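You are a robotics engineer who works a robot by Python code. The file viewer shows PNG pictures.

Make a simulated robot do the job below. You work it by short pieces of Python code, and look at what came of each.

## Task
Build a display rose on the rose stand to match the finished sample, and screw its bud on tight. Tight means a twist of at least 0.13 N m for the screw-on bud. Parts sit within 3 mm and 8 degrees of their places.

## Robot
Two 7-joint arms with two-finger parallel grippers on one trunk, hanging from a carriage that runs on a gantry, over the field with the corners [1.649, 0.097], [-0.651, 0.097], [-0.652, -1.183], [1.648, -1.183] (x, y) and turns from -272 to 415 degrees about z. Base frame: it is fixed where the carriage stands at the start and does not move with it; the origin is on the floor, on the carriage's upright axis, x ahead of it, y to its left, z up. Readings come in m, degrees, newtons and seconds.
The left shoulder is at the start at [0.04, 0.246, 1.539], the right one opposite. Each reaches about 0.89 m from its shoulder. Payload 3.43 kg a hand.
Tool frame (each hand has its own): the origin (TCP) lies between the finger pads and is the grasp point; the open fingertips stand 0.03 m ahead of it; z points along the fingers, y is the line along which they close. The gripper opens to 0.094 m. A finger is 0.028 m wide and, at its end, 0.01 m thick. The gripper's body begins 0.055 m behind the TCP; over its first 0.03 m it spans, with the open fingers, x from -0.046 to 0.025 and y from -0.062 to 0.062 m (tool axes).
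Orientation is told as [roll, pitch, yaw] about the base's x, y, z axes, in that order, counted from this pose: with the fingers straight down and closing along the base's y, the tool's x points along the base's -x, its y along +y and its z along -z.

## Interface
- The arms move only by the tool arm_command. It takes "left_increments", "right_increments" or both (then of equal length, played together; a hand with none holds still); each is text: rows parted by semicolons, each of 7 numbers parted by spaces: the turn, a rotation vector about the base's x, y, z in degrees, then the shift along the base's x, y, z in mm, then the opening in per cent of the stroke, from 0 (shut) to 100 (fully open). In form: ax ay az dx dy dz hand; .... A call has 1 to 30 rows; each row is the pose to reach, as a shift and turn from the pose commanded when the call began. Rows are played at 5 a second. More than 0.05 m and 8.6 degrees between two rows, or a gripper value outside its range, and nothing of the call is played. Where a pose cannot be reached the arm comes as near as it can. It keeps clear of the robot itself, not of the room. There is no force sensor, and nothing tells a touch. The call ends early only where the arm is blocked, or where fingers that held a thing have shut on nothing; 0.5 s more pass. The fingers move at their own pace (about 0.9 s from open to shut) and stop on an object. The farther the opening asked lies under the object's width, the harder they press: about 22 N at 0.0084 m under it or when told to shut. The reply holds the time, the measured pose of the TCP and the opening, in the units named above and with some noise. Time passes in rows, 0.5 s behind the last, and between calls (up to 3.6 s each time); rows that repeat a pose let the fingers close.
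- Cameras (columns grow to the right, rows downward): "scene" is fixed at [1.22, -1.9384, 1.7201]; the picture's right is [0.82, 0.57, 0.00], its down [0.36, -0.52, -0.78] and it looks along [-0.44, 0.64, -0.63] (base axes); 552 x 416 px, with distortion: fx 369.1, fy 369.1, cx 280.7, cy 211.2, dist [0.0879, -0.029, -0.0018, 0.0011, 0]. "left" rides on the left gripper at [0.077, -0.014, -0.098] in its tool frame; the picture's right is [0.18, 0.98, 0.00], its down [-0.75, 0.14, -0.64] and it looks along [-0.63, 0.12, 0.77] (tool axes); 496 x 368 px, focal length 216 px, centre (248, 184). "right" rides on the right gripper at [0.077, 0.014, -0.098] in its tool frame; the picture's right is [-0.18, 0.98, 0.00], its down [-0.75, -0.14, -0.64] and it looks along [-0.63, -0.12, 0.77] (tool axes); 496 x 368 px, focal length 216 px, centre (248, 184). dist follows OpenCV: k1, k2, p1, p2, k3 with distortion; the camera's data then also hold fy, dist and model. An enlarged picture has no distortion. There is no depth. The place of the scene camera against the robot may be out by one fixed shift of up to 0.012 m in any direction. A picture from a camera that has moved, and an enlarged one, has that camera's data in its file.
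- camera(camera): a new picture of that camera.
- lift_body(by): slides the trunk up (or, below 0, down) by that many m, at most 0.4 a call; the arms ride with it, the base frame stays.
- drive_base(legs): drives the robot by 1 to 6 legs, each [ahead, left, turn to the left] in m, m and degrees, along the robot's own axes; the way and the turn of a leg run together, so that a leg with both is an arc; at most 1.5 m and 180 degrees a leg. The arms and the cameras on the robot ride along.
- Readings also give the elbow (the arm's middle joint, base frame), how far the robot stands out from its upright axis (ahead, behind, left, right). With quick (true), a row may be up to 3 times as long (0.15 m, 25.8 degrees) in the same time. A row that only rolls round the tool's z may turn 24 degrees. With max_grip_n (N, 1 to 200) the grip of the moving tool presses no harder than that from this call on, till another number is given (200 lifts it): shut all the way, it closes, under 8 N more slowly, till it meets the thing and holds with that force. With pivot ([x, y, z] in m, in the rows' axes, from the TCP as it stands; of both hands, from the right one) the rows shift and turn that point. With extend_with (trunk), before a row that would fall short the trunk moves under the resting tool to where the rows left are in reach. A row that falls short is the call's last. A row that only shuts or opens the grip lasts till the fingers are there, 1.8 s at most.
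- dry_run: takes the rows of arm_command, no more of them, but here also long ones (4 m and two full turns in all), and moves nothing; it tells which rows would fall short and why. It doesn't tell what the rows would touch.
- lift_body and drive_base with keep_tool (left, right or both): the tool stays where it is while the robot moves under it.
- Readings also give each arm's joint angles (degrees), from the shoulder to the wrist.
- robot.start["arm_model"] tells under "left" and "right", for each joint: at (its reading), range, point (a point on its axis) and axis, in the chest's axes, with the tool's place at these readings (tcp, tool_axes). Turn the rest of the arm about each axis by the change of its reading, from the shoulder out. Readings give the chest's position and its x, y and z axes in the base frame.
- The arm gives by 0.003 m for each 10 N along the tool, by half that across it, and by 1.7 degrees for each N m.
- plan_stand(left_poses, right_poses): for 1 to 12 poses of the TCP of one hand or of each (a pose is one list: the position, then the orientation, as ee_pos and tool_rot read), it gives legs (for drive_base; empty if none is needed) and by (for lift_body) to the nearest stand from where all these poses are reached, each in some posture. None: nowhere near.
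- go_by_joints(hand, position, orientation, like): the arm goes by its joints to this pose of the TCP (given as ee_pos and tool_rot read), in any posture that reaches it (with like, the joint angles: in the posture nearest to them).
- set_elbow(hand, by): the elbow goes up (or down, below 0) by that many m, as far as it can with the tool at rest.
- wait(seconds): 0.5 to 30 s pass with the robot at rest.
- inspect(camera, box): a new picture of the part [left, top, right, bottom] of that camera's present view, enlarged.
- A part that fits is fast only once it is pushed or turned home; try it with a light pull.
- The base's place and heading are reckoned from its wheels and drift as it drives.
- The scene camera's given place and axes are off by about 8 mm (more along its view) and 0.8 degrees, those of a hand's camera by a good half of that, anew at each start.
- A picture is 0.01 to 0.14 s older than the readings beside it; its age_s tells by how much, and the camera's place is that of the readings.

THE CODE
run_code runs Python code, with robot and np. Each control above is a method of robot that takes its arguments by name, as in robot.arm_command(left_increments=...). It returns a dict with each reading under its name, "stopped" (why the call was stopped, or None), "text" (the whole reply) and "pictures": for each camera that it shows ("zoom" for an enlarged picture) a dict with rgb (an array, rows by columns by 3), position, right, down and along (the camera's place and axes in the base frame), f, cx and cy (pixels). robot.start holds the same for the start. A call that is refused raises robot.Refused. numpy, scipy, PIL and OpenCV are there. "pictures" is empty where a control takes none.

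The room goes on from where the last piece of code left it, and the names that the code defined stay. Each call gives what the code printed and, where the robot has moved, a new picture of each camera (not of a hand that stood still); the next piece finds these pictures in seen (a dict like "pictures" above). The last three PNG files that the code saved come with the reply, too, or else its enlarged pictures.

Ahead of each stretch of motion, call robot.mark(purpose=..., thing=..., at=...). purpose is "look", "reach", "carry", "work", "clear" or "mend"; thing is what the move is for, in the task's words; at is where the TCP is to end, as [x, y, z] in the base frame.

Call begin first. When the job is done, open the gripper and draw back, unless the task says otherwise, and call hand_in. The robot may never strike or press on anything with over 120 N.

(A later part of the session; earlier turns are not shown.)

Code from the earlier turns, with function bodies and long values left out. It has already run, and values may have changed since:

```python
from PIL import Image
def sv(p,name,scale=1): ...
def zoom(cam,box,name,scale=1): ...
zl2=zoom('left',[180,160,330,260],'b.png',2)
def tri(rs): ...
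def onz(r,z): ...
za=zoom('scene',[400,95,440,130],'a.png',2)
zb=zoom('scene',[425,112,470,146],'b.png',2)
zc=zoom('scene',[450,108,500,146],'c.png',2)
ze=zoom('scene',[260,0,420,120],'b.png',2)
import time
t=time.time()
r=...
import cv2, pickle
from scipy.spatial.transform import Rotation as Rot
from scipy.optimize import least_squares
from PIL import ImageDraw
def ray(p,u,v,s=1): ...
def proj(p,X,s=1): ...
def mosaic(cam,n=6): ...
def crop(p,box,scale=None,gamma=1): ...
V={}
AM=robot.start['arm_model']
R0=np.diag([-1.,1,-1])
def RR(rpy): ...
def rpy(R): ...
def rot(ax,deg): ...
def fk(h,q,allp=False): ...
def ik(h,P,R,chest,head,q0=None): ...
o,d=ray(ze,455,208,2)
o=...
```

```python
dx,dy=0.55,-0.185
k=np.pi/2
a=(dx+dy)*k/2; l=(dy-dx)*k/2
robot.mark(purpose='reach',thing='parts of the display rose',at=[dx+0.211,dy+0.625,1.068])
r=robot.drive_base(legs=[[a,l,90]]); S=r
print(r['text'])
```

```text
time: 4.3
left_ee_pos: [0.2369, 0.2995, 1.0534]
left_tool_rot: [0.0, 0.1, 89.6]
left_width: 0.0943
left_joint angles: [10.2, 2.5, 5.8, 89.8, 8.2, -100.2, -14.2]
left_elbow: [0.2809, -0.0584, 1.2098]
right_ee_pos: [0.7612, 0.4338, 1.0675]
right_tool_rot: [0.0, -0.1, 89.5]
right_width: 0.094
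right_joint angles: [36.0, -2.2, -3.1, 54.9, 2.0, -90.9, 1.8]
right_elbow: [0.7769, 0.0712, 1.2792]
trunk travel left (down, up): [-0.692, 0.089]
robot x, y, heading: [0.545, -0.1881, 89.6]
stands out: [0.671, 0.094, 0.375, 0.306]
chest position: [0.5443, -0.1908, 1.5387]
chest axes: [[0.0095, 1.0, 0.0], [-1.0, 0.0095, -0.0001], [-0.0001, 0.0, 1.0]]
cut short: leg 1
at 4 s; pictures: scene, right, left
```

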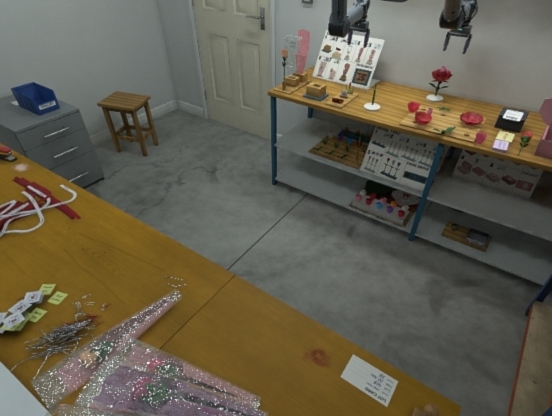

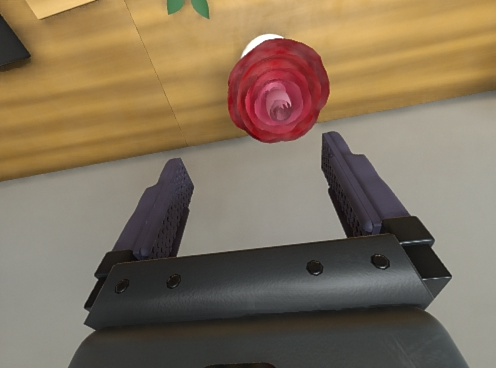

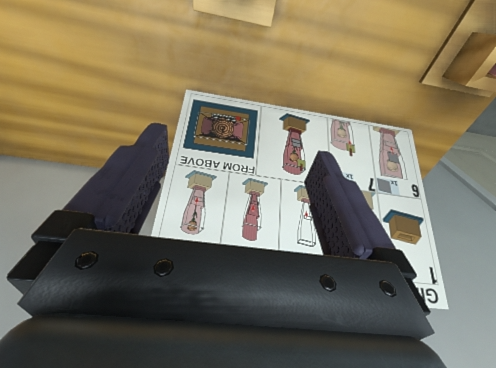

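```python
print(S['stopped'],{k:v for k,v in S.items() if k not in('pictures','text')})
ST={}
def snap(name,cam):
    V[name]=mosaic(cam); ST[name]={k:v for k,v in S.items() if k not in('pictures','text')}; return V[name]
ST['L0']=ST['R0']={k:v for k,v in robot.start.items() if k not in('pictures','text','arm_model')}
snap('R1','right'); snap('L1','left')
c1=crop(V['R1'],[1300,150,2050,900]); sv(c1,'a.png')
zs_b=zoom('scene',[424,62,460,89],'b.png',2)
zs_c=zoom('scene',[420,78,456,105],'c.png',2)
```

```text
None {'stopped': None, 'time': 4.3, 'left_ee_pos': [0.2369, 0.2995, 1.0534], 'left_tool_rot': [0.0, 0.1, 89.6], 'left_width': 0.0943, 'left_joint angles': [10.2, 2.5, 5.8, 89.8, 8.2, -100.2, -14.2], 'left_elbow': [0.2809, -0.0584, 1.2098], 'right_ee_pos': [0.7612, 0.4338, 1.0675], 'right_tool_rot': [0.0, -0.1, 89.5], 'right_width': 0.094, 'right_joint angles': [36.0, -2.2, -3.1, 54.9, 2.0, -90.9, 1.8], 'right_elbow': [0.7769, 0.0712, 1.2792], 'trunk travel left (down, up)': [-0.692, 0.089], 'robot x, y, heading': [0.545, -0.1881, 89.6], 'stands out': [0.671, 0.094, 0.375, 0.306], 'chest position': [0.5443, -0.1908, 1.5387], 'chest axes': [[0.0095, 1.0, 0.0], [-1.0, 0.0095, -0.0001], [-0.0001, 0.0, 1.0]], 'cut short': 'leg 1'}
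at 4 s; pictures: a.png, b.png, c.png
```

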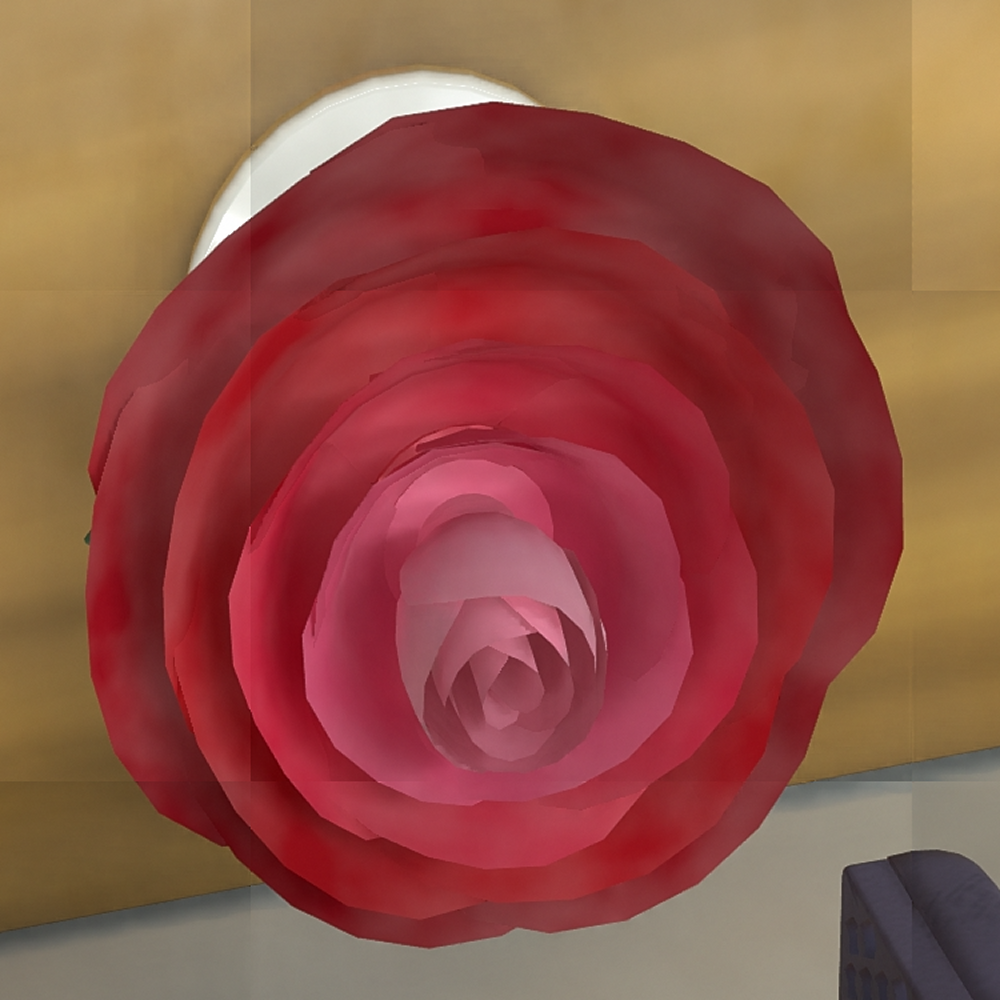

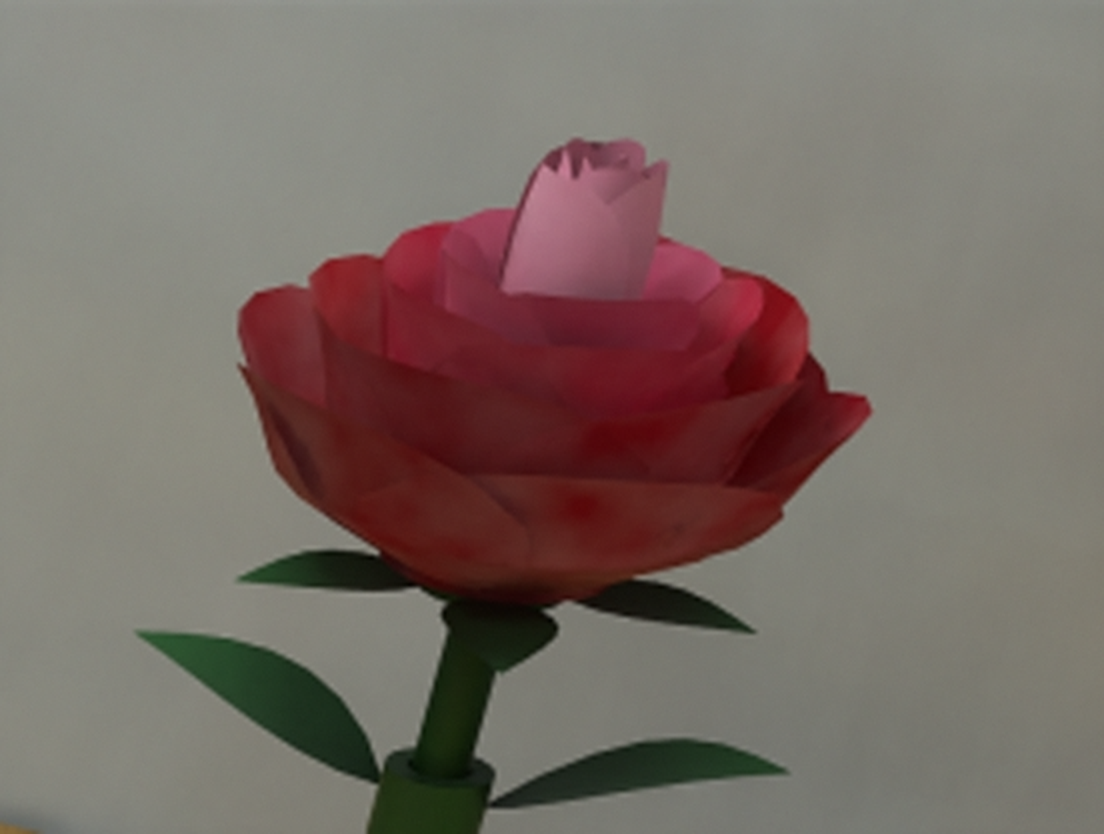

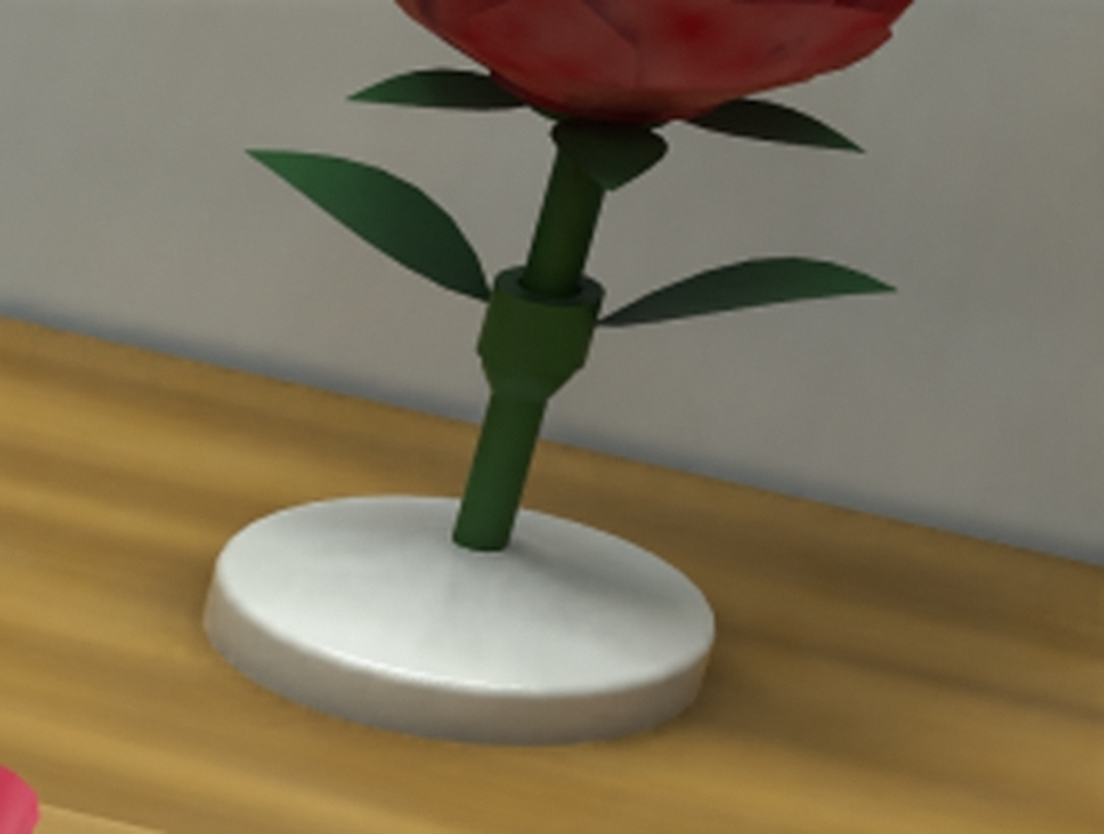

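```python
X,e=tri([ray(zs_c,248,152,2),ray(zl2,743,270,2)]); F,_=tri([ray(zs_c,482,542,2),ray(zl2,658,270,2)]); print('sample leaf tip rel foot',X-F,e)
print('other tip',onz(ray(zs_c,897,290,2),X[2])-onz(ray(zs_c,482,542,2),F[2]))
Xc,e=tri([ray(zs_c,610,190,2),ray(zl2,526,493,2)]);print('sepal',Xc-F,e)
Xc,e=tri([ray(zs_c,348,98,2),ray(zl2,629,374,2)]);print('sepal',Xc-F,e)
for dz in (0.02,0.025,0.03):
    c=onz(ray(zb,447,520,2),0.80); print(onz(ray(zb,203,425,2),0.8+dz)-c,onz(ray(zb,753,380,2),0.8+dz)-c)
CMD={h:[np.array(S[h+'_ee_pos']),RR([0,0,89.55]),100.] for h in('left','right')}
LOG=[]
def path(h,wps,v=0.04,w=7.5,n=None,blend=0.03,ease=True):
    """wps: list of (P,R,grip); returns list of (P,R,grip) rows on a flowing path"""
    pts=[tuple(CMD[h])]
    for P,R,g in wps:
        l=pts[-1]; pts.append((l[0] if P is None else np.array(P,float),l[1] if R is None else R,l[2] if g is None else g))
    D=[]
    for a,b in zip(pts[:-1],pts[1:]):
        rv=Rot.from_matrix(b[1]@a[1].T).as_rotvec()
        c=max(np.linalg.norm(b[0]-a[0])/v,np.degrees(np.linalg.norm(rv))/w,0.05); m=max(1,int(round(c*40)))
        for t in np.arange(m)/m: D.append(np.r_[a[0]+(b[0]-a[0])*t,(Rot.from_rotvec(rv*t).as_matrix()@a[1]).ravel(),a[2]+(b[2]-a[2])*t])
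    b=pts[-1]; D.append(np.r_[b[0],b[1].ravel(),b[2]]); D=np.array(D); N=len(D)
    if len(pts)>2 and blend>0:
        k=int(blend/v*40); D=np.array([D[i-min(k,i,N-1-i):i+min(k,i,N-1-i)+1].mean(0) for i in range(N)])
    tot=(N-1)/40
    def prof(n):
        sp=np.array([min(1,(i+1)/2.5,(n-i)/2.5) for i in range(n)]) if ease else np.ones(n); return sp
    if n is None:
        n=1
        while prof(n).sum()<tot: n+=1
    s=np.cumsum(prof(n)); s=s/s[-1]*(N-1); out=[]
    for x in s:
        i=min(int(x),N-2); d=D[i]+(D[i+1]-D[i])*(x-i)
        u,_,vt=np.linalg.svd(d[3:12].reshape(3,3)); out.append((d[:3],u@vt,d[12]))
    return out
def txt(h,rows):
    P0,R0_,_=CMD[h]
    return '; '.join(' '.join('%.3f'%x for x in np.r_[np.degrees(Rot.from_matrix(R@R0_.T).as_rotvec()),(P-P0)*1000,np.clip(g,0,100)]) for P,R,g in rows)
def dry(**k):
    r=robot.dry_run(**{h+'_increments':txt(h,rows) for h,rows in k.items()}); print(r['text']); return r
def rep(h):
    R=RR(S[h+'_tool_rot'])
    print(h,'pos',S[h+'_ee_pos'],'rot',S[h+'_tool_rot'],'w',S[h+'_width'],'| err mm',((np.array(S[h+'_ee_pos'])-CMD[h][0])*1000).round(1),'deg',np.degrees(Rot.from_matrix(R@CMD[h][1].T).as_rotvec()).round(2),'q',S[h+'_joint angles'])
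def go(left=None,right=None,**kw):
    global S
    k={h:rows for h,rows in(('left',left),('right',right)) if rows is not None}
    r=robot.arm_command(**{h+'_increments':txt(h,rows) for h,rows in k.items()},**kw); S=r
    for h,rows in k.items(): CMD[h]=list(rows[-1])
    LOG.append(({h:list(CMD[h]) for h in CMD},{a:b for a,b in r.items() if a!='pictures'},{c:{a:b for a,b in p.items() if a!='rgb'} for c,p in r['pictures'].items()}))
    extra={a:b for a,b in r.items() if a not in ST['R0'] and a not in('pictures','text')}
    print('t',r['time'],'stopped',r['stopped'],extra,'chest',r['chest position'])
    for h in k: rep(h)
    return r
def both(lw,rw,**kw):
    n=max(len(path('left',lw,**kw)),len(path('right',rw,**kw)))
    return dict(left=path('left',lw,n=n,**kw),right=path('right',rw,n=n,**kw))
b=both([((0.27,0.09,1.03),RR([0,-15,60]),None)],[((0.83,0.19,1.05),RR([0,0,75]),None)]); print(len(b['left'])); dry(**b)
```

```text
sample leaf tip rel foot [-0.0623 -0.002   0.0659] [0.008237365452569758, 0.008237365452570125]
other tip [ 0.064  -0.0019  0.0659]
sepal [ 0.016  -0.0447  0.0869] [0.008885686761356827, 0.008885686761356894]
sepal [-0.0399 -0.0295  0.0888] [0.008905826794652195, 0.008905826794651999]
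[-0.0486 -0.0281  0.02  ] [0.0422 0.0602 0.02  ]
[-0.0466 -0.0387  0.025 ] [0.0437 0.0491 0.025 ]
[-0.0445 -0.0494  0.03  ] [0.0452 0.038  0.03  ]
8
left hand would fall short: row 6, 7, 8 (row 6: the arm would meet the robot's body; short by 0.033 m and 5.0 degrees; another posture of the arm reaches the last pose; with extend_with the robot looks for a place from which the rows are in reach)
at 4 s; pictures: scene
```

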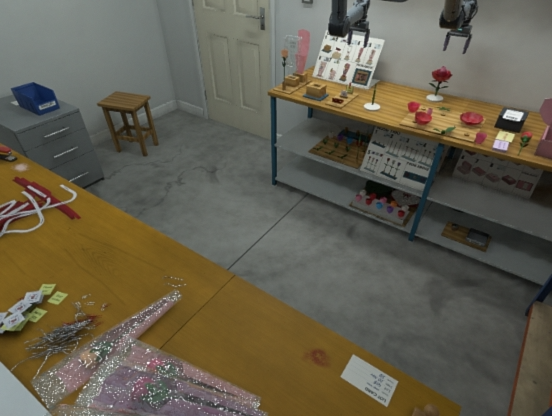

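```python
STAND=np.array([0.459,0.124])
for az,rad,pit in [(35,0.17,-45),(45,0.17,-45),(25,0.18,-45),(40,0.16,-40),(55,0.16,-45)]:
    P=np.r_[STAND-rad*np.array([np.cos(np.radians(az)),np.sin(np.radians(az))]),0.925]
    q,e,el=ik('left',P,RR([0,pit,az]),np.array(S['chest position']),89.55); print(az,P,q.round(),round(e,2),el)
    dry(left=path('left',[(P,RR([0,pit,az]),None)]))
```

```text
35 [0.3197 0.0265 0.925 ] [-38.  23.   2.  98. -43.  -8.  -9.] 0.0 [ 0.1629 -0.3167  1.2756]
every row is in reach
45 [0.3388 0.0038 0.925 ] [-45.  22.  -4. 102. -27.  -7.  -5.] 0.0 [ 0.1696 -0.3478  1.2946]
every row is in reach
25 [0.2959 0.0479 0.925 ] [-30.  24.   7.  91. -58. -10. -14.] 0.0 [ 0.1584 -0.2764  1.2561]
every row is in reach
40 [0.3364 0.0212 0.925 ] [-41.  24.  -4. 103. -32. -16.  -4.] 0.0 [ 0.1616 -0.3272  1.2833]
every row is in reach
55 [ 0.3672 -0.0071  0.925 ] [-48.  21. -13. 104. -11.  -8.  -3.] 0.0 [ 0.1825 -0.3632  1.3013]
every row is in reach
at 4 s; pictures: scene
```

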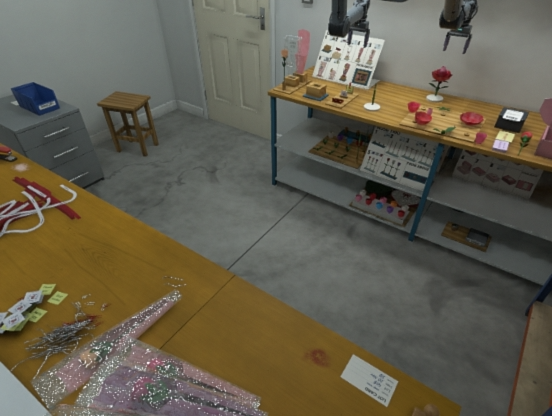

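```python
az=28; PL=np.r_[STAND-0.165*np.array([np.cos(np.radians(az)),np.sin(np.radians(az))]),0.925]; RL=RR([0,-45,az])
def mix(A,B,t): return (A[0]+(B[0]-A[0])*t, Rot.from_rotvec(Rot.from_matrix(B[1]@A[1].T).as_rotvec()*t).as_matrix()@A[1],None)
b=both([mix(CMD['left'],(PL,RL),0.72)],[((0.84,0.17,1.04),RR([0,0,72]),None)])
r=dry(**b)
if 'every row' in r['text']:
    robot.mark(purpose='reach',thing='leaf piece',at=[0.84,0.17,1.04])
    go(**b); snap('R2','right'); snap('L2','left')
    sv(crop(V['R2'],[0,0,2976,1600],0.5),'a.png')
```

```text
every row is in reach
t 7.9 stopped None {"left joints allow a turn about the tool's z of": [210.0, -70.0], "right joints allow a turn about the tool's z of": [200.0, -140.0]} chest [0.5446, -0.1906, 1.5385]
left pos [0.2903, 0.117, 0.9613] rot [-6.1, -32.7, 48.4] w 0.0943 | err mm [-1.6 -0.4  0.3] deg [-0.06 -0.1   0.19] q [-19.7, -2.2, 30.1, 99.0, -72.8, -47.0, -2.3]
right pos [0.8393, 0.1681, 1.0444] rot [-0.3, -0.1, 72.0] w 0.094 | err mm [-0.7 -1.9  4.4] deg [ 0.   -0.32 -0.  ] q [-11.5, 0.8, 4.6, 111.5, 8.5, -100.1, 4.8]
at 8 s; pictures: scene, right, left, a.png
```

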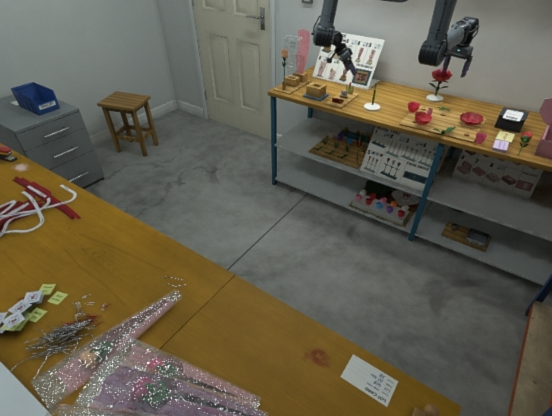

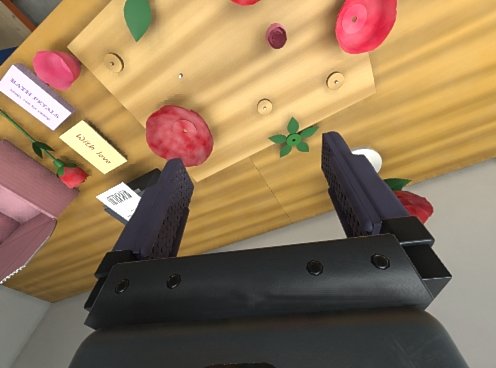

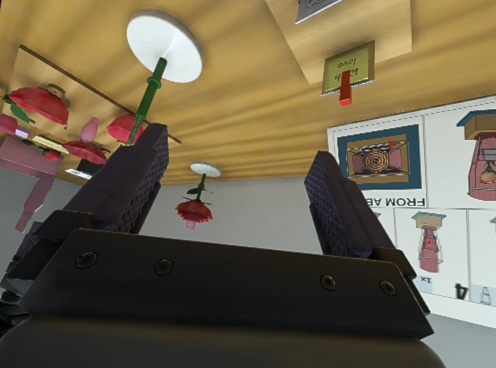

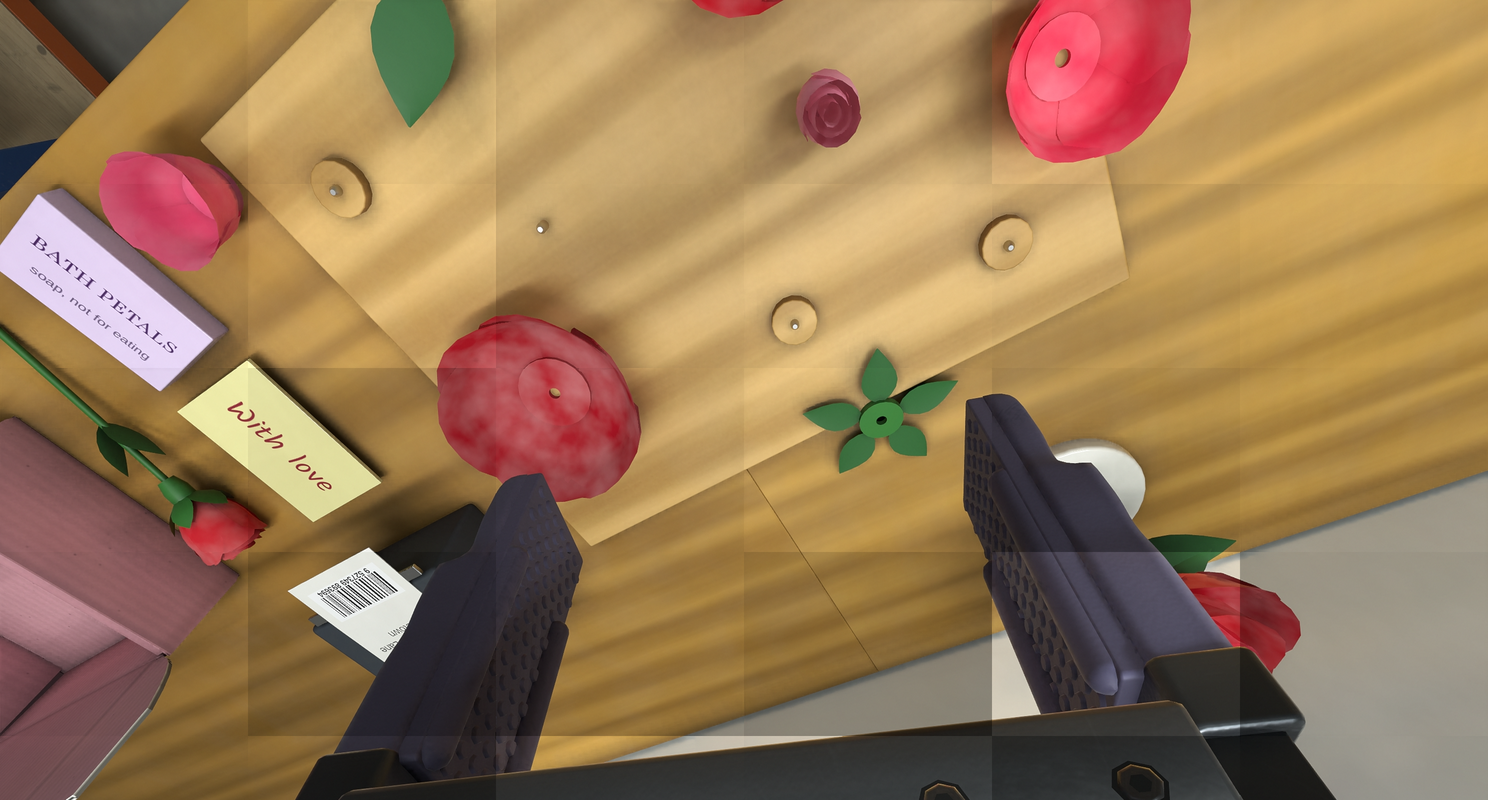

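```python
def campose(p): return np.array(p['position']),np.c_[p['right'],p['down'],p['along']]
def fkS(s,h):
    P,R=fk(h,s[h+'_joint angles']); C=np.array(s['chest axes']).T; return C@P+s['chest position'],C@R
for n in ['R0','R1','R2','L0','L1','L2']:
    h='right' if n[0]=='R' else 'left'; s=ST[n]; c,Rc=campose(V[n])
    P,R=np.array(s[h+'_ee_pos']),RR(s[h+'_tool_rot']); P2,R2=fkS(s,h)
    print(n,'cam in tool(read)',R.T@(c-P)*1000,R.T@Rc[:,2],'(fk)',R2.T@(c-P2)*1000,R2.T@Rc[:,2],R2.T@Rc[:,0])
print(V['R2']['position'],seen['right']['position'],S['pictures']['right']['position'],seen['right']['age_s'])
print(onz(ray(V['R2'],820,253),0.828))
print(S['text'])
```

```text
R0 cam in tool(read) [ 77.9  15.8 -97.2] [-0.6307 -0.1172  0.7671] (fk) [ 77.1117  14.3407 -97.2678] [-0.6299 -0.1171  0.7677] [-0.1831  0.9831 -0.0003]
R1 cam in tool(read) [ 77.6676  15.5213 -97.9357] [-0.6316 -0.1188  0.7661] (fk) [ 76.5618  14.7926 -97.3478] [-0.6323 -0.1181  0.7657] [-0.183   0.9832  0.0004]
R2 cam in tool(read) [ 76.6008  13.4477 -97.8056] [-0.6308 -0.1152  0.7674] (fk) [ 77.0686  14.0305 -99.0941] [-0.6302 -0.1163  0.7678] [-0.1819  0.9834 -0.0003]
L0 cam in tool(read) [ 76.5283 -15.4    -98.4337] [-0.6305  0.1194  0.7669] (fk) [ 75.9162 -14.9047 -97.8007] [-0.6304  0.1202  0.7668] [ 0.1857  0.9826 -0.0014]
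L1 cam in tool(read) [ 77.495  -11.3401 -98.6649] [-0.6328  0.116   0.7655] (fk) [ 77.6765 -12.4453 -97.8357] [-0.63    0.1177  0.7676] [ 0.1831  0.9832 -0.0005]
L2 cam in tool(read) [ 76.9516 -15.3124 -99.0779] [-0.6317  0.1179  0.7662] (fk) [ 77.2599 -14.8499 -98.9313] [-0.6318  0.1169  0.7662] [0.1825 0.9832 0.0005]
Traceback (most recent call last):
  File "code14", line 9, in <module>
    print(V['R2']['position'],seen['right']['position'],S['pictures']['right']['position'],seen['right']['age_s'])
                                                        ~~~~~~~~~~~~~^^^^^^^^^
KeyError: 'right'
at 8 s; pictures: none, as the robot has not moved
```

```python
print(V['R2']['position'],seen['right']['position'],S['pictures'].keys(),seen['right']['age_s'])
print(onz(ray(V['R2'],820,253),0.828))
for n,uv in [('peg1',(2021,492)),('peg2',(1590,650)),('pin',(1080,458))]: print(n,onz(ray(V['R2'],*uv),0.812))
print(S['text'])
sv(crop(V['L2'],[0,0,1400,1400]),'a.png')
```

```text
[0.8023 0.0994 1.142 ] [0.8023 0.0994 1.142 ] dict_keys([]) 0.083
[0.9405 0.0667 0.828 ]
peg1 [0.733  0.2361 0.812 ]
peg2 [0.8395 0.2214 0.812 ]
pin [0.925  0.1234 0.812 ]
time: 7.9
left_ee_pos: [0.2903, 0.117, 0.9613]
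left_tool_rot: [-6.1, -32.7, 48.4]
left_width: 0.0943
left_joint angles: [-19.7, -2.2, 30.1, 99.0, -72.8, -47.0, -2.3]
left_elbow: [0.2963, -0.2379, 1.2077]
right_ee_pos: [0.8393, 0.1681, 1.0444]
right_tool_rot: [-0.3, -0.1, 72.0]
right_width: 0.094
right_joint angles: [-11.5, 0.8, 4.6, 111.5, 8.5, -100.1, 4.8]
right_elbow: [0.7977, -0.1903, 1.2021]
left joints allow a turn about the tool's z of: [210.0, -70.0]
right joints allow a turn about the tool's z of: [200.0, -140.0]
trunk travel left (down, up): [-0.692, 0.089]
robot x, y, heading: [0.5452, -0.188, 89.6]
stands out: [0.41, 0.124, 0.447, 0.355]
chest position: [0.5446, -0.1906, 1.5385]
chest axes: [[0.0092, 1.0, 0.0002], [-1.0, 0.0092, 0.0], [0.0, -0.0002, 1.0]]
at 8 s; pictures: a.png
```

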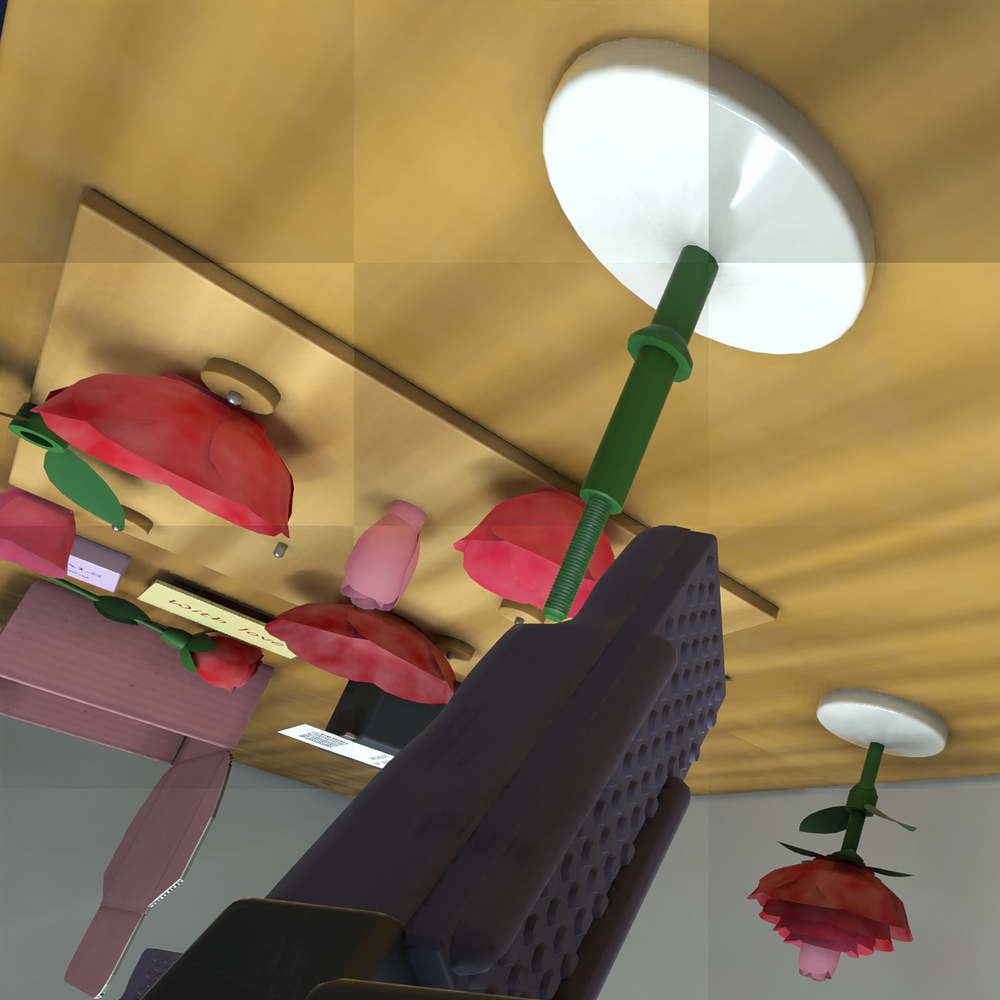

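```python
cl2=crop(V['L2'],[0,0,1400,1400]); print(onz(ray(cl2,701,258),0.812))
b=both([(PL,RL,None)],[((0.897,0.022,0.93),RR([0,0,45]),45)])
r=dry(**b)
if 'every row' in r['text']:
    robot.mark(purpose='reach',thing='leaf piece',at=[0.897,0.022,0.93])
    go(**b); snap('R3','right'); snap('L3','left')
    sv(crop(V['R3'],[0,0,2976,1600],0.5),'a.png');sv(crop(V['L3'],[0,0,2976,1700],0.5),'b.png')
```

```text
[0.4367 0.1005 0.812 ]
every row is in reach
t 10.4 stopped None {"left joints allow a turn about the tool's z of": [190.0, -200.0], "right joints allow a turn about the tool's z of": [10.0, -320.0]} chest [0.5445, -0.1907, 1.5392]
left pos [0.3121, 0.0484, 0.9265] rot [-0.1, -44.9, 28.0] w 0.0943 | err mm [-1.2  1.9  1.5] deg [-0.11  0.06 -0.07] q [-28.0, 5.7, 23.8, 90.3, -70.4, -24.1, -23.1]
right pos [0.8958, 0.0198, 0.9291] rot [0.0, 0.2, 45.0] w 0.0422 | err mm [-1.2 -2.2 -0.9] deg [-0.14  0.14 -0.  ] q [-28.0, -10.4, 27.3, 106.7, -18.3, -76.7, 33.4]
at 10 s; pictures: scene, right, left, a.png, b.png
```

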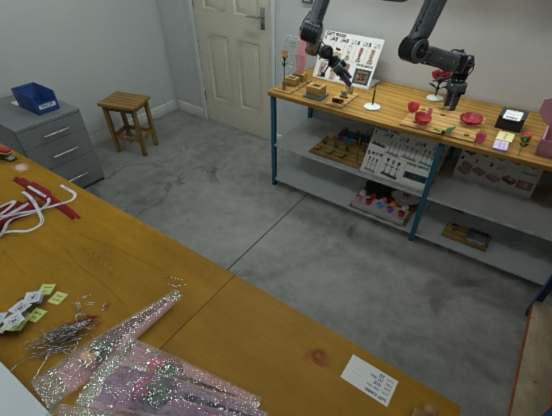

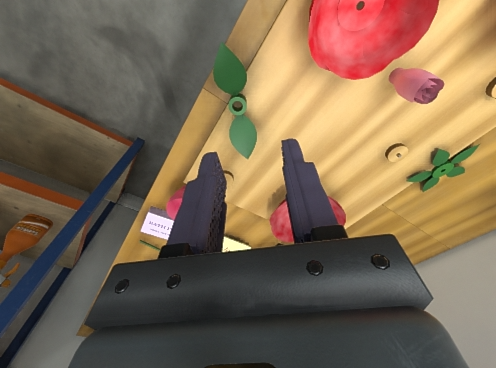

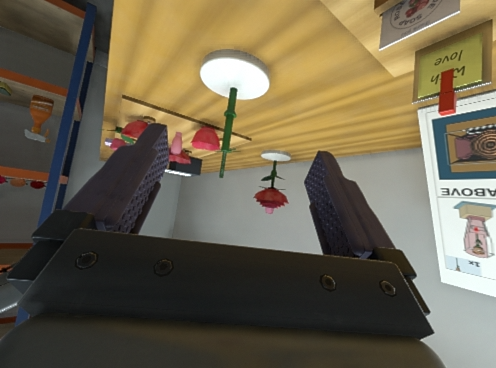

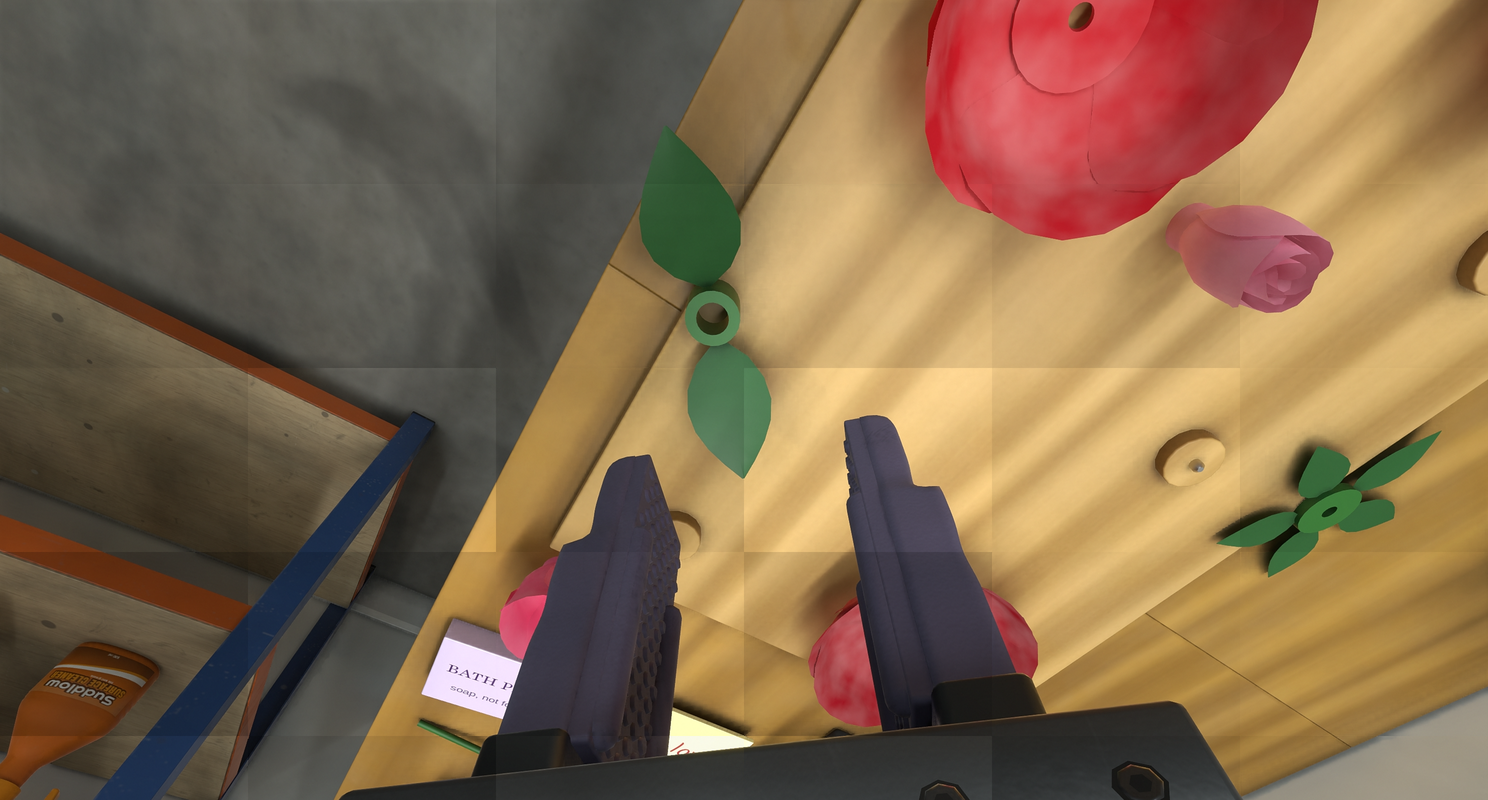

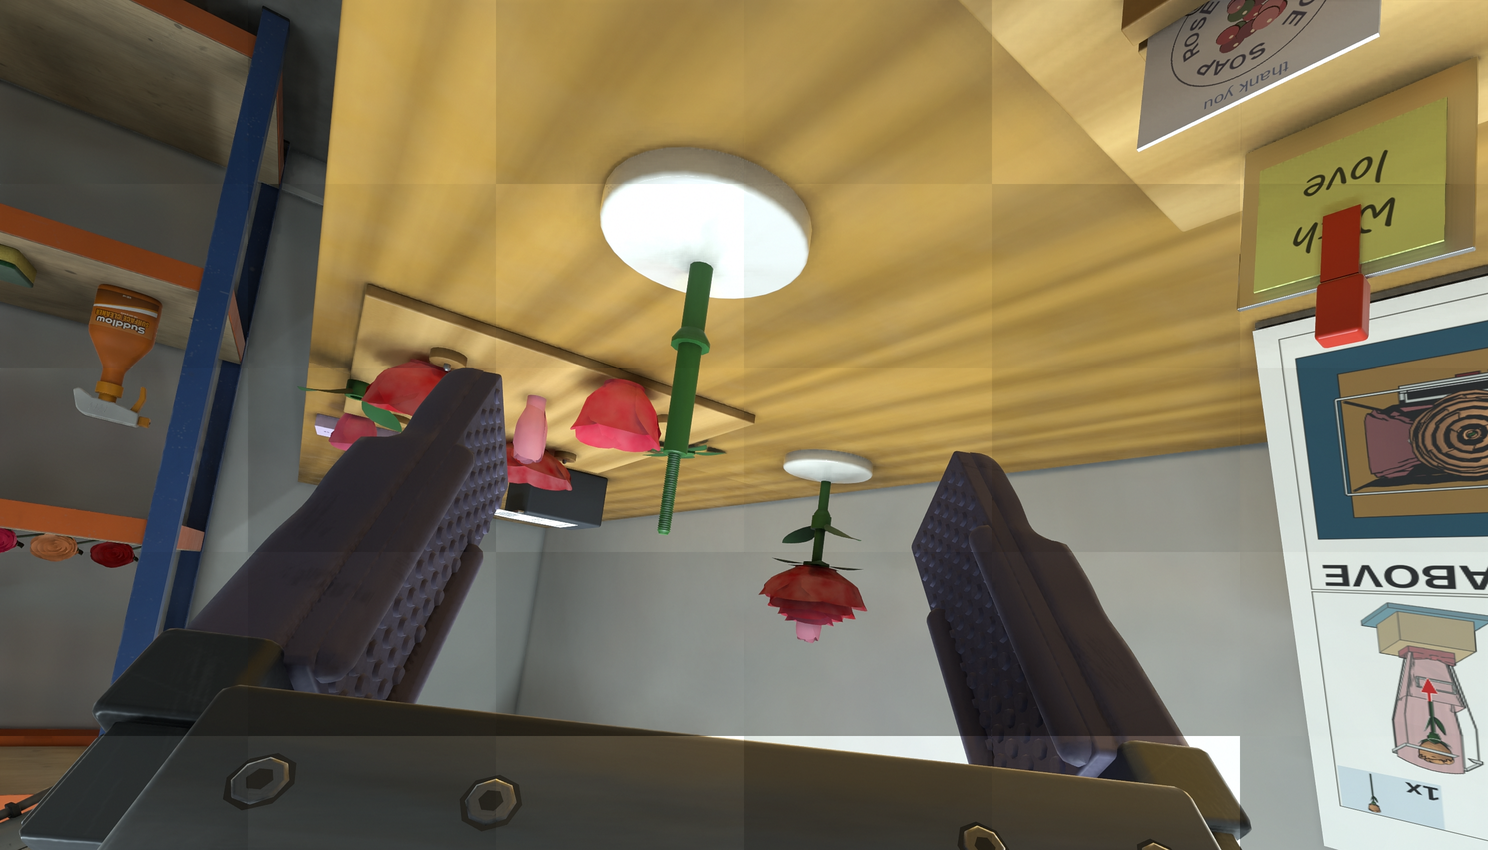

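```python
sv(crop(V['L0'],[0,0,2976,1600],0.5),'a.png'); sv(crop(V['R0'],[1900,200,2976,1700],0.7),'b.png')
# scene mosaic (undistorted), common focal length
def scenemos(x0=340,x1=530,y0=55,y1=160,F=2600):
    tiles=[]
    for x in np.arange(x0,x1,60):
        for y in np.arange(y0,y1,42): tiles.append(robot.inspect(camera='scene',box=[float(min(x,478)),float(y),float(min(x,478)+74),float(y+55)])['pictures']['zoom'])
    a0=min(-t['cx']/t['f'] for t in tiles); b0=min(-t['cy']/t['f'] for t in tiles)
    a1=max((t['rgb'].shape[1]-t['cx'])/t['f'] for t in tiles); b1=max((t['rgb'].shape[0]-t['cy'])/t['f'] for t in tiles)
    W,H=int((a1-a0)*F),int((b1-b0)*F); M=np.zeros((H,W,3),np.uint8); cx,cy=-a0*F,-b0*F
    for t in tiles:
        s=F/t['f']; A=np.array([[s,0,cx-0.5+s*(0.5-t['cx'])],[0,s,cy-0.5+s*(0.5-t['cy'])]])
        w=cv2.warpAffine(t['rgb'],A,(W,H),flags=cv2.INTER_CUBIC); m=np.zeros(t['rgb'].shape[:2],np.uint8); m[4:-4,4:-4]=1
        m=cv2.warpAffine(m,A,(W,H),flags=cv2.INTER_NEAREST)>0; M[m]=w[m]
    q={k:t[k] for k in('position','right','down','along')}; q.update(rgb=M,f=F,cx=cx,cy=cy,cam='scene'); return q
V['S']=scenemos(); sv(V['S'],'c.png'); print(V['S']['rgb'].shape)
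```

```text
(968, 1438, 3)
at 10 s; pictures: a.png, b.png, c.png
```

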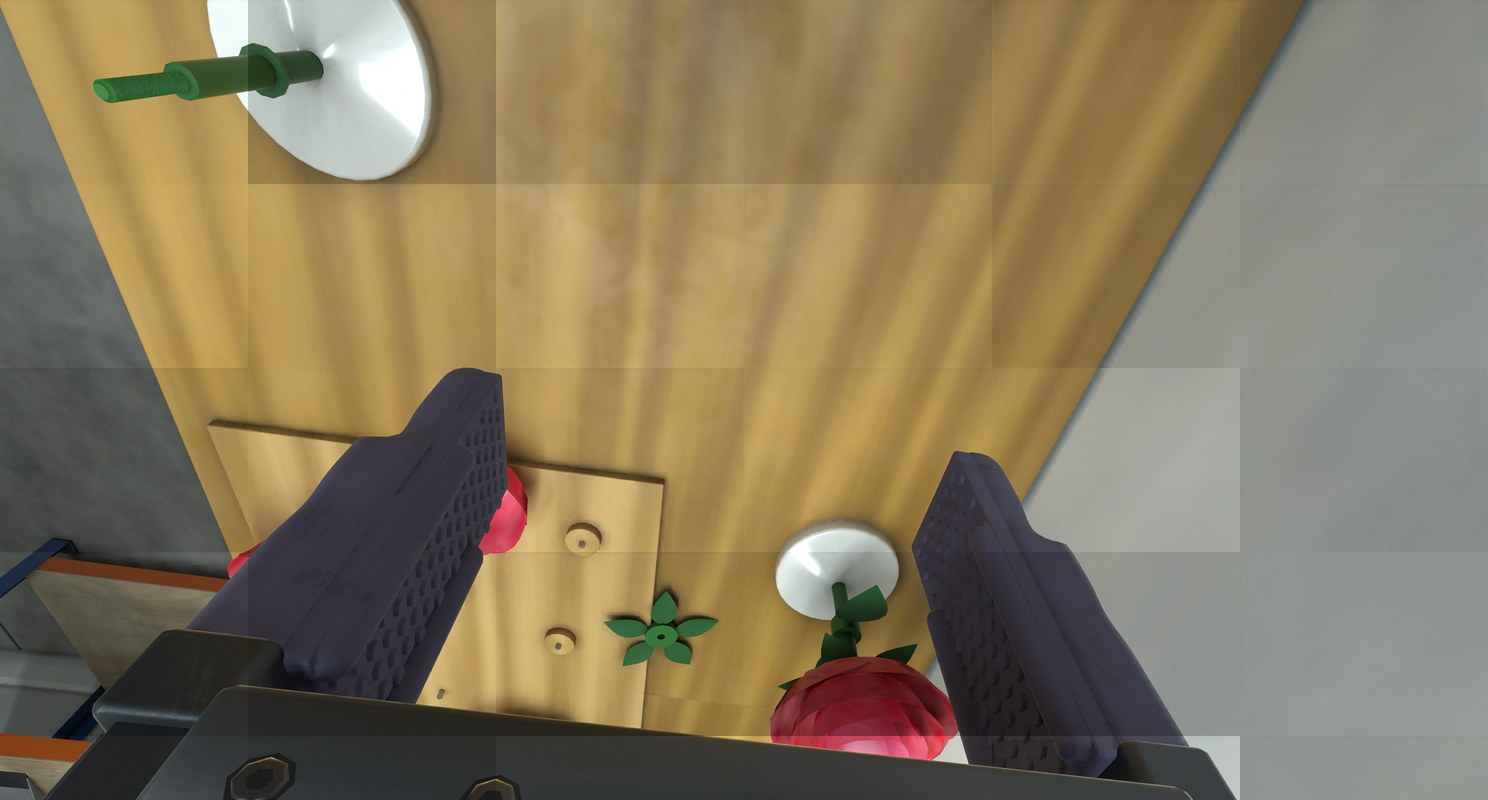

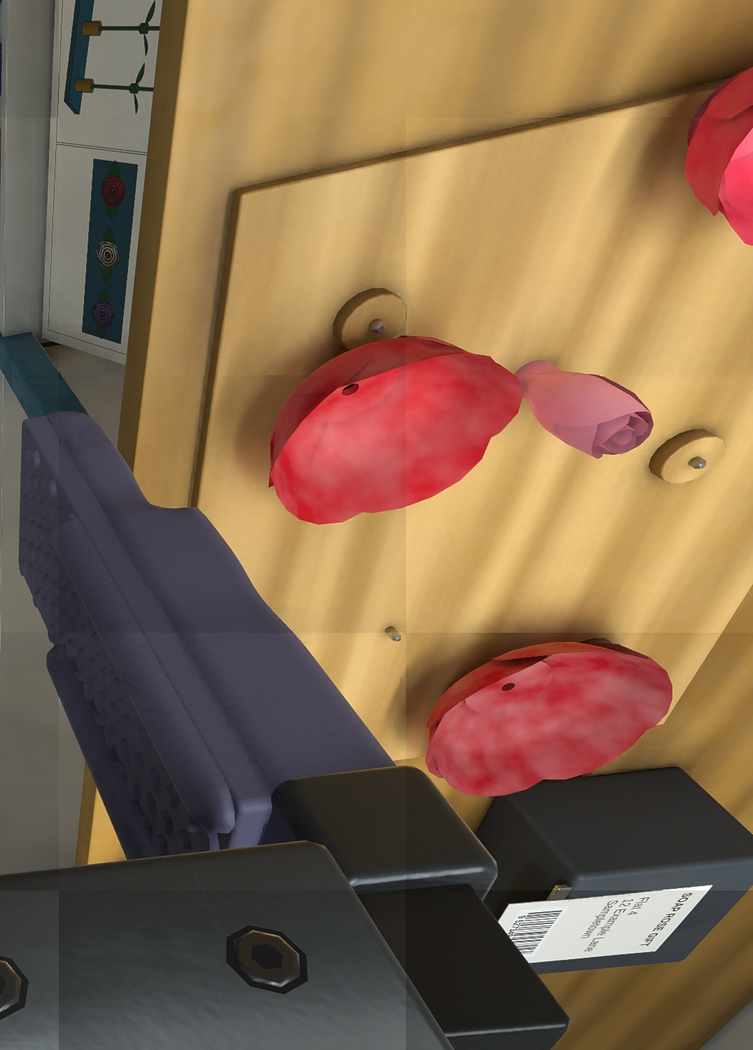

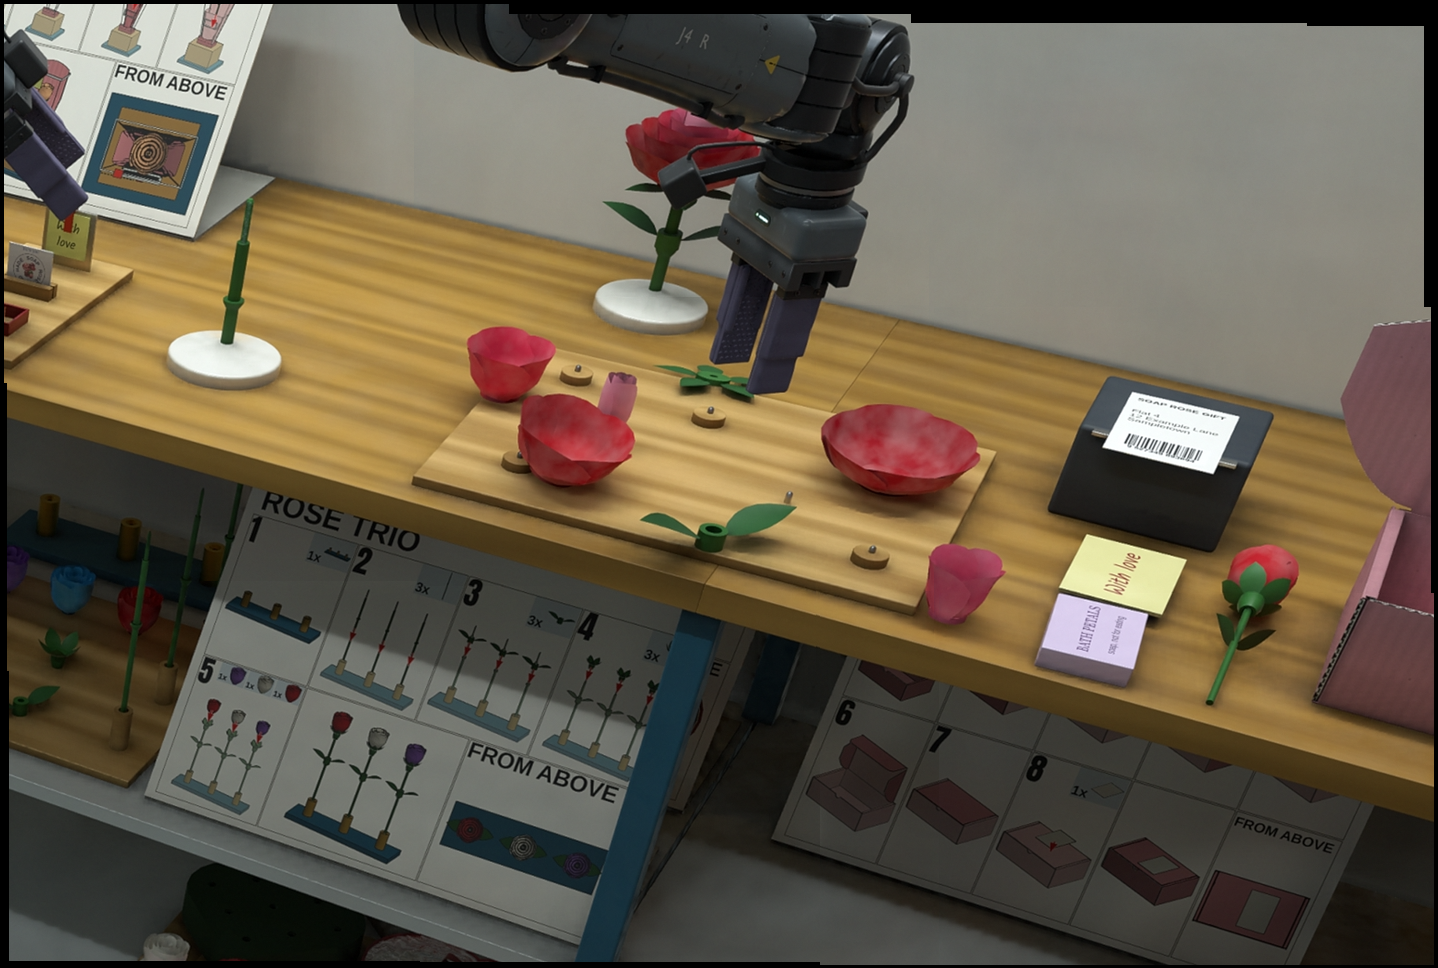

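```python
OB={}
def add(v,d,s=1,o=(0,0)):
    for k,(x,y) in d.items(): OB[(v,k)]=np.array([(x+.5)/s-.5+o[0],(y+.5)/s-.5+o[1]])
add('L0',dict(A=(208,426),D=(664,484),p1=(582,546),p2=(558,647),pin=(439,696),c0=(667,590),c1=(604,622),c2=(623,666),c3=(691,664),c4=(719,620),tip=(102,91),sl0=(879,585)),.5)
add('R0',dict(A=(242,194),p3=(379,329),p2=(702,464),pin=(398,637),lb0=(712,885),lb1=(665,951)),.7,(1900,200))
add('R2',dict(B=(201,139),C=(592,545),D=(1128,278),p1=(1011,247),p2=(795,326),p4=(333,191),pin=(540,229),c1=(878,347),c2=(805,412),c3=(840,473),c4=(927,456),c0=(958,380),lf1=(410,127),sl1=(1237,540),y0=(247,361),y1=(178,411),y2=(313,521),y3=(381,483),lb2=(288,591),lb3=(369,548)),.5)
add('R3',dict(B=(551,547),p2=(1200,468),c0=(1442,431),c2=(1218,545),c3=(1268,577),lf0=(667,126),lf1=(743,479),ring=(712,318)),.5)
add('L2',dict(A=(83,203),D=(776,618),p3=(232,402),pin=(278,555),lf1=(122,529),sl0=(916,830),sl1=(799,830),lb3=(278,730)),1/1.4)
add('L3',dict(A=(366,292),D=(755,422),lf0=(299,387),tip=(664,533),sl0=(862,540),sl1=(780,541),cb=(1183,230),k0=(1138,150),k1=(1379,36)),.5)
add('S',dict(A=(414,478),B=(917,602),C=(996,452),p1=(578,366),p2=(711,407),p3=(520,453),p4=(872,546),pin=(790,492),c0=(656,365),lf0=(641,519),lf1=(797,508),ring=(712,529),tip=(250,199),sl0=(603,202),y0=(1060,584),y1=(1161,614),y2=(1187,560),y3=(1087,535),lb0=(1132,391),lb1=(1240,416),lb2=(1214,473),lb3=(1103,447),cb=(133,272),k0=(53,253),k1=(10,243)))
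def sheet(items,name,half=14,sc=6,cols=8):
    n=len(items); w=2*half*sc; im=Image.new('RGB',(cols*(w+4),((n+cols-1)//cols)*(w+4)))
    for i,(v,k,uv) in enumerate(items):
        src=V[v]['rgb'] if isinstance(v,str) else v['rgb']
        A=np.array([[sc,0,w/2-.5-sc*uv[0]],[0,sc,w/2-.5-sc*uv[1]]],float)
        t=Image.fromarray(cv2.warpAffine(src,A,(w,w),flags=cv2.INTER_CUBIC)); d=ImageDraw.Draw(t)
        c=w//2
        for a,b in((c-24,c-6),(c+6,c+24)): d.line([a,c,b,c],fill=(0,255,255)); d.line([c,a,c,b],fill=(0,255,255))
        d.rectangle([0,0,60,12],fill=(0,0,0)); d.text((2,0),'%s %s'%(v if isinstance(v,str) else '',k),fill=(255,255,255)); im.paste(t,((i%cols)*(w+4),(i//cols)*(w+4)))
    im.save(name)
it=[(v,k,uv) for (v,k),uv in OB.items()]
sheet(it[:48],'a.png'); sheet(it[48:],'b.png')
```

```text
at 10 s; pictures: a.png, b.png
```

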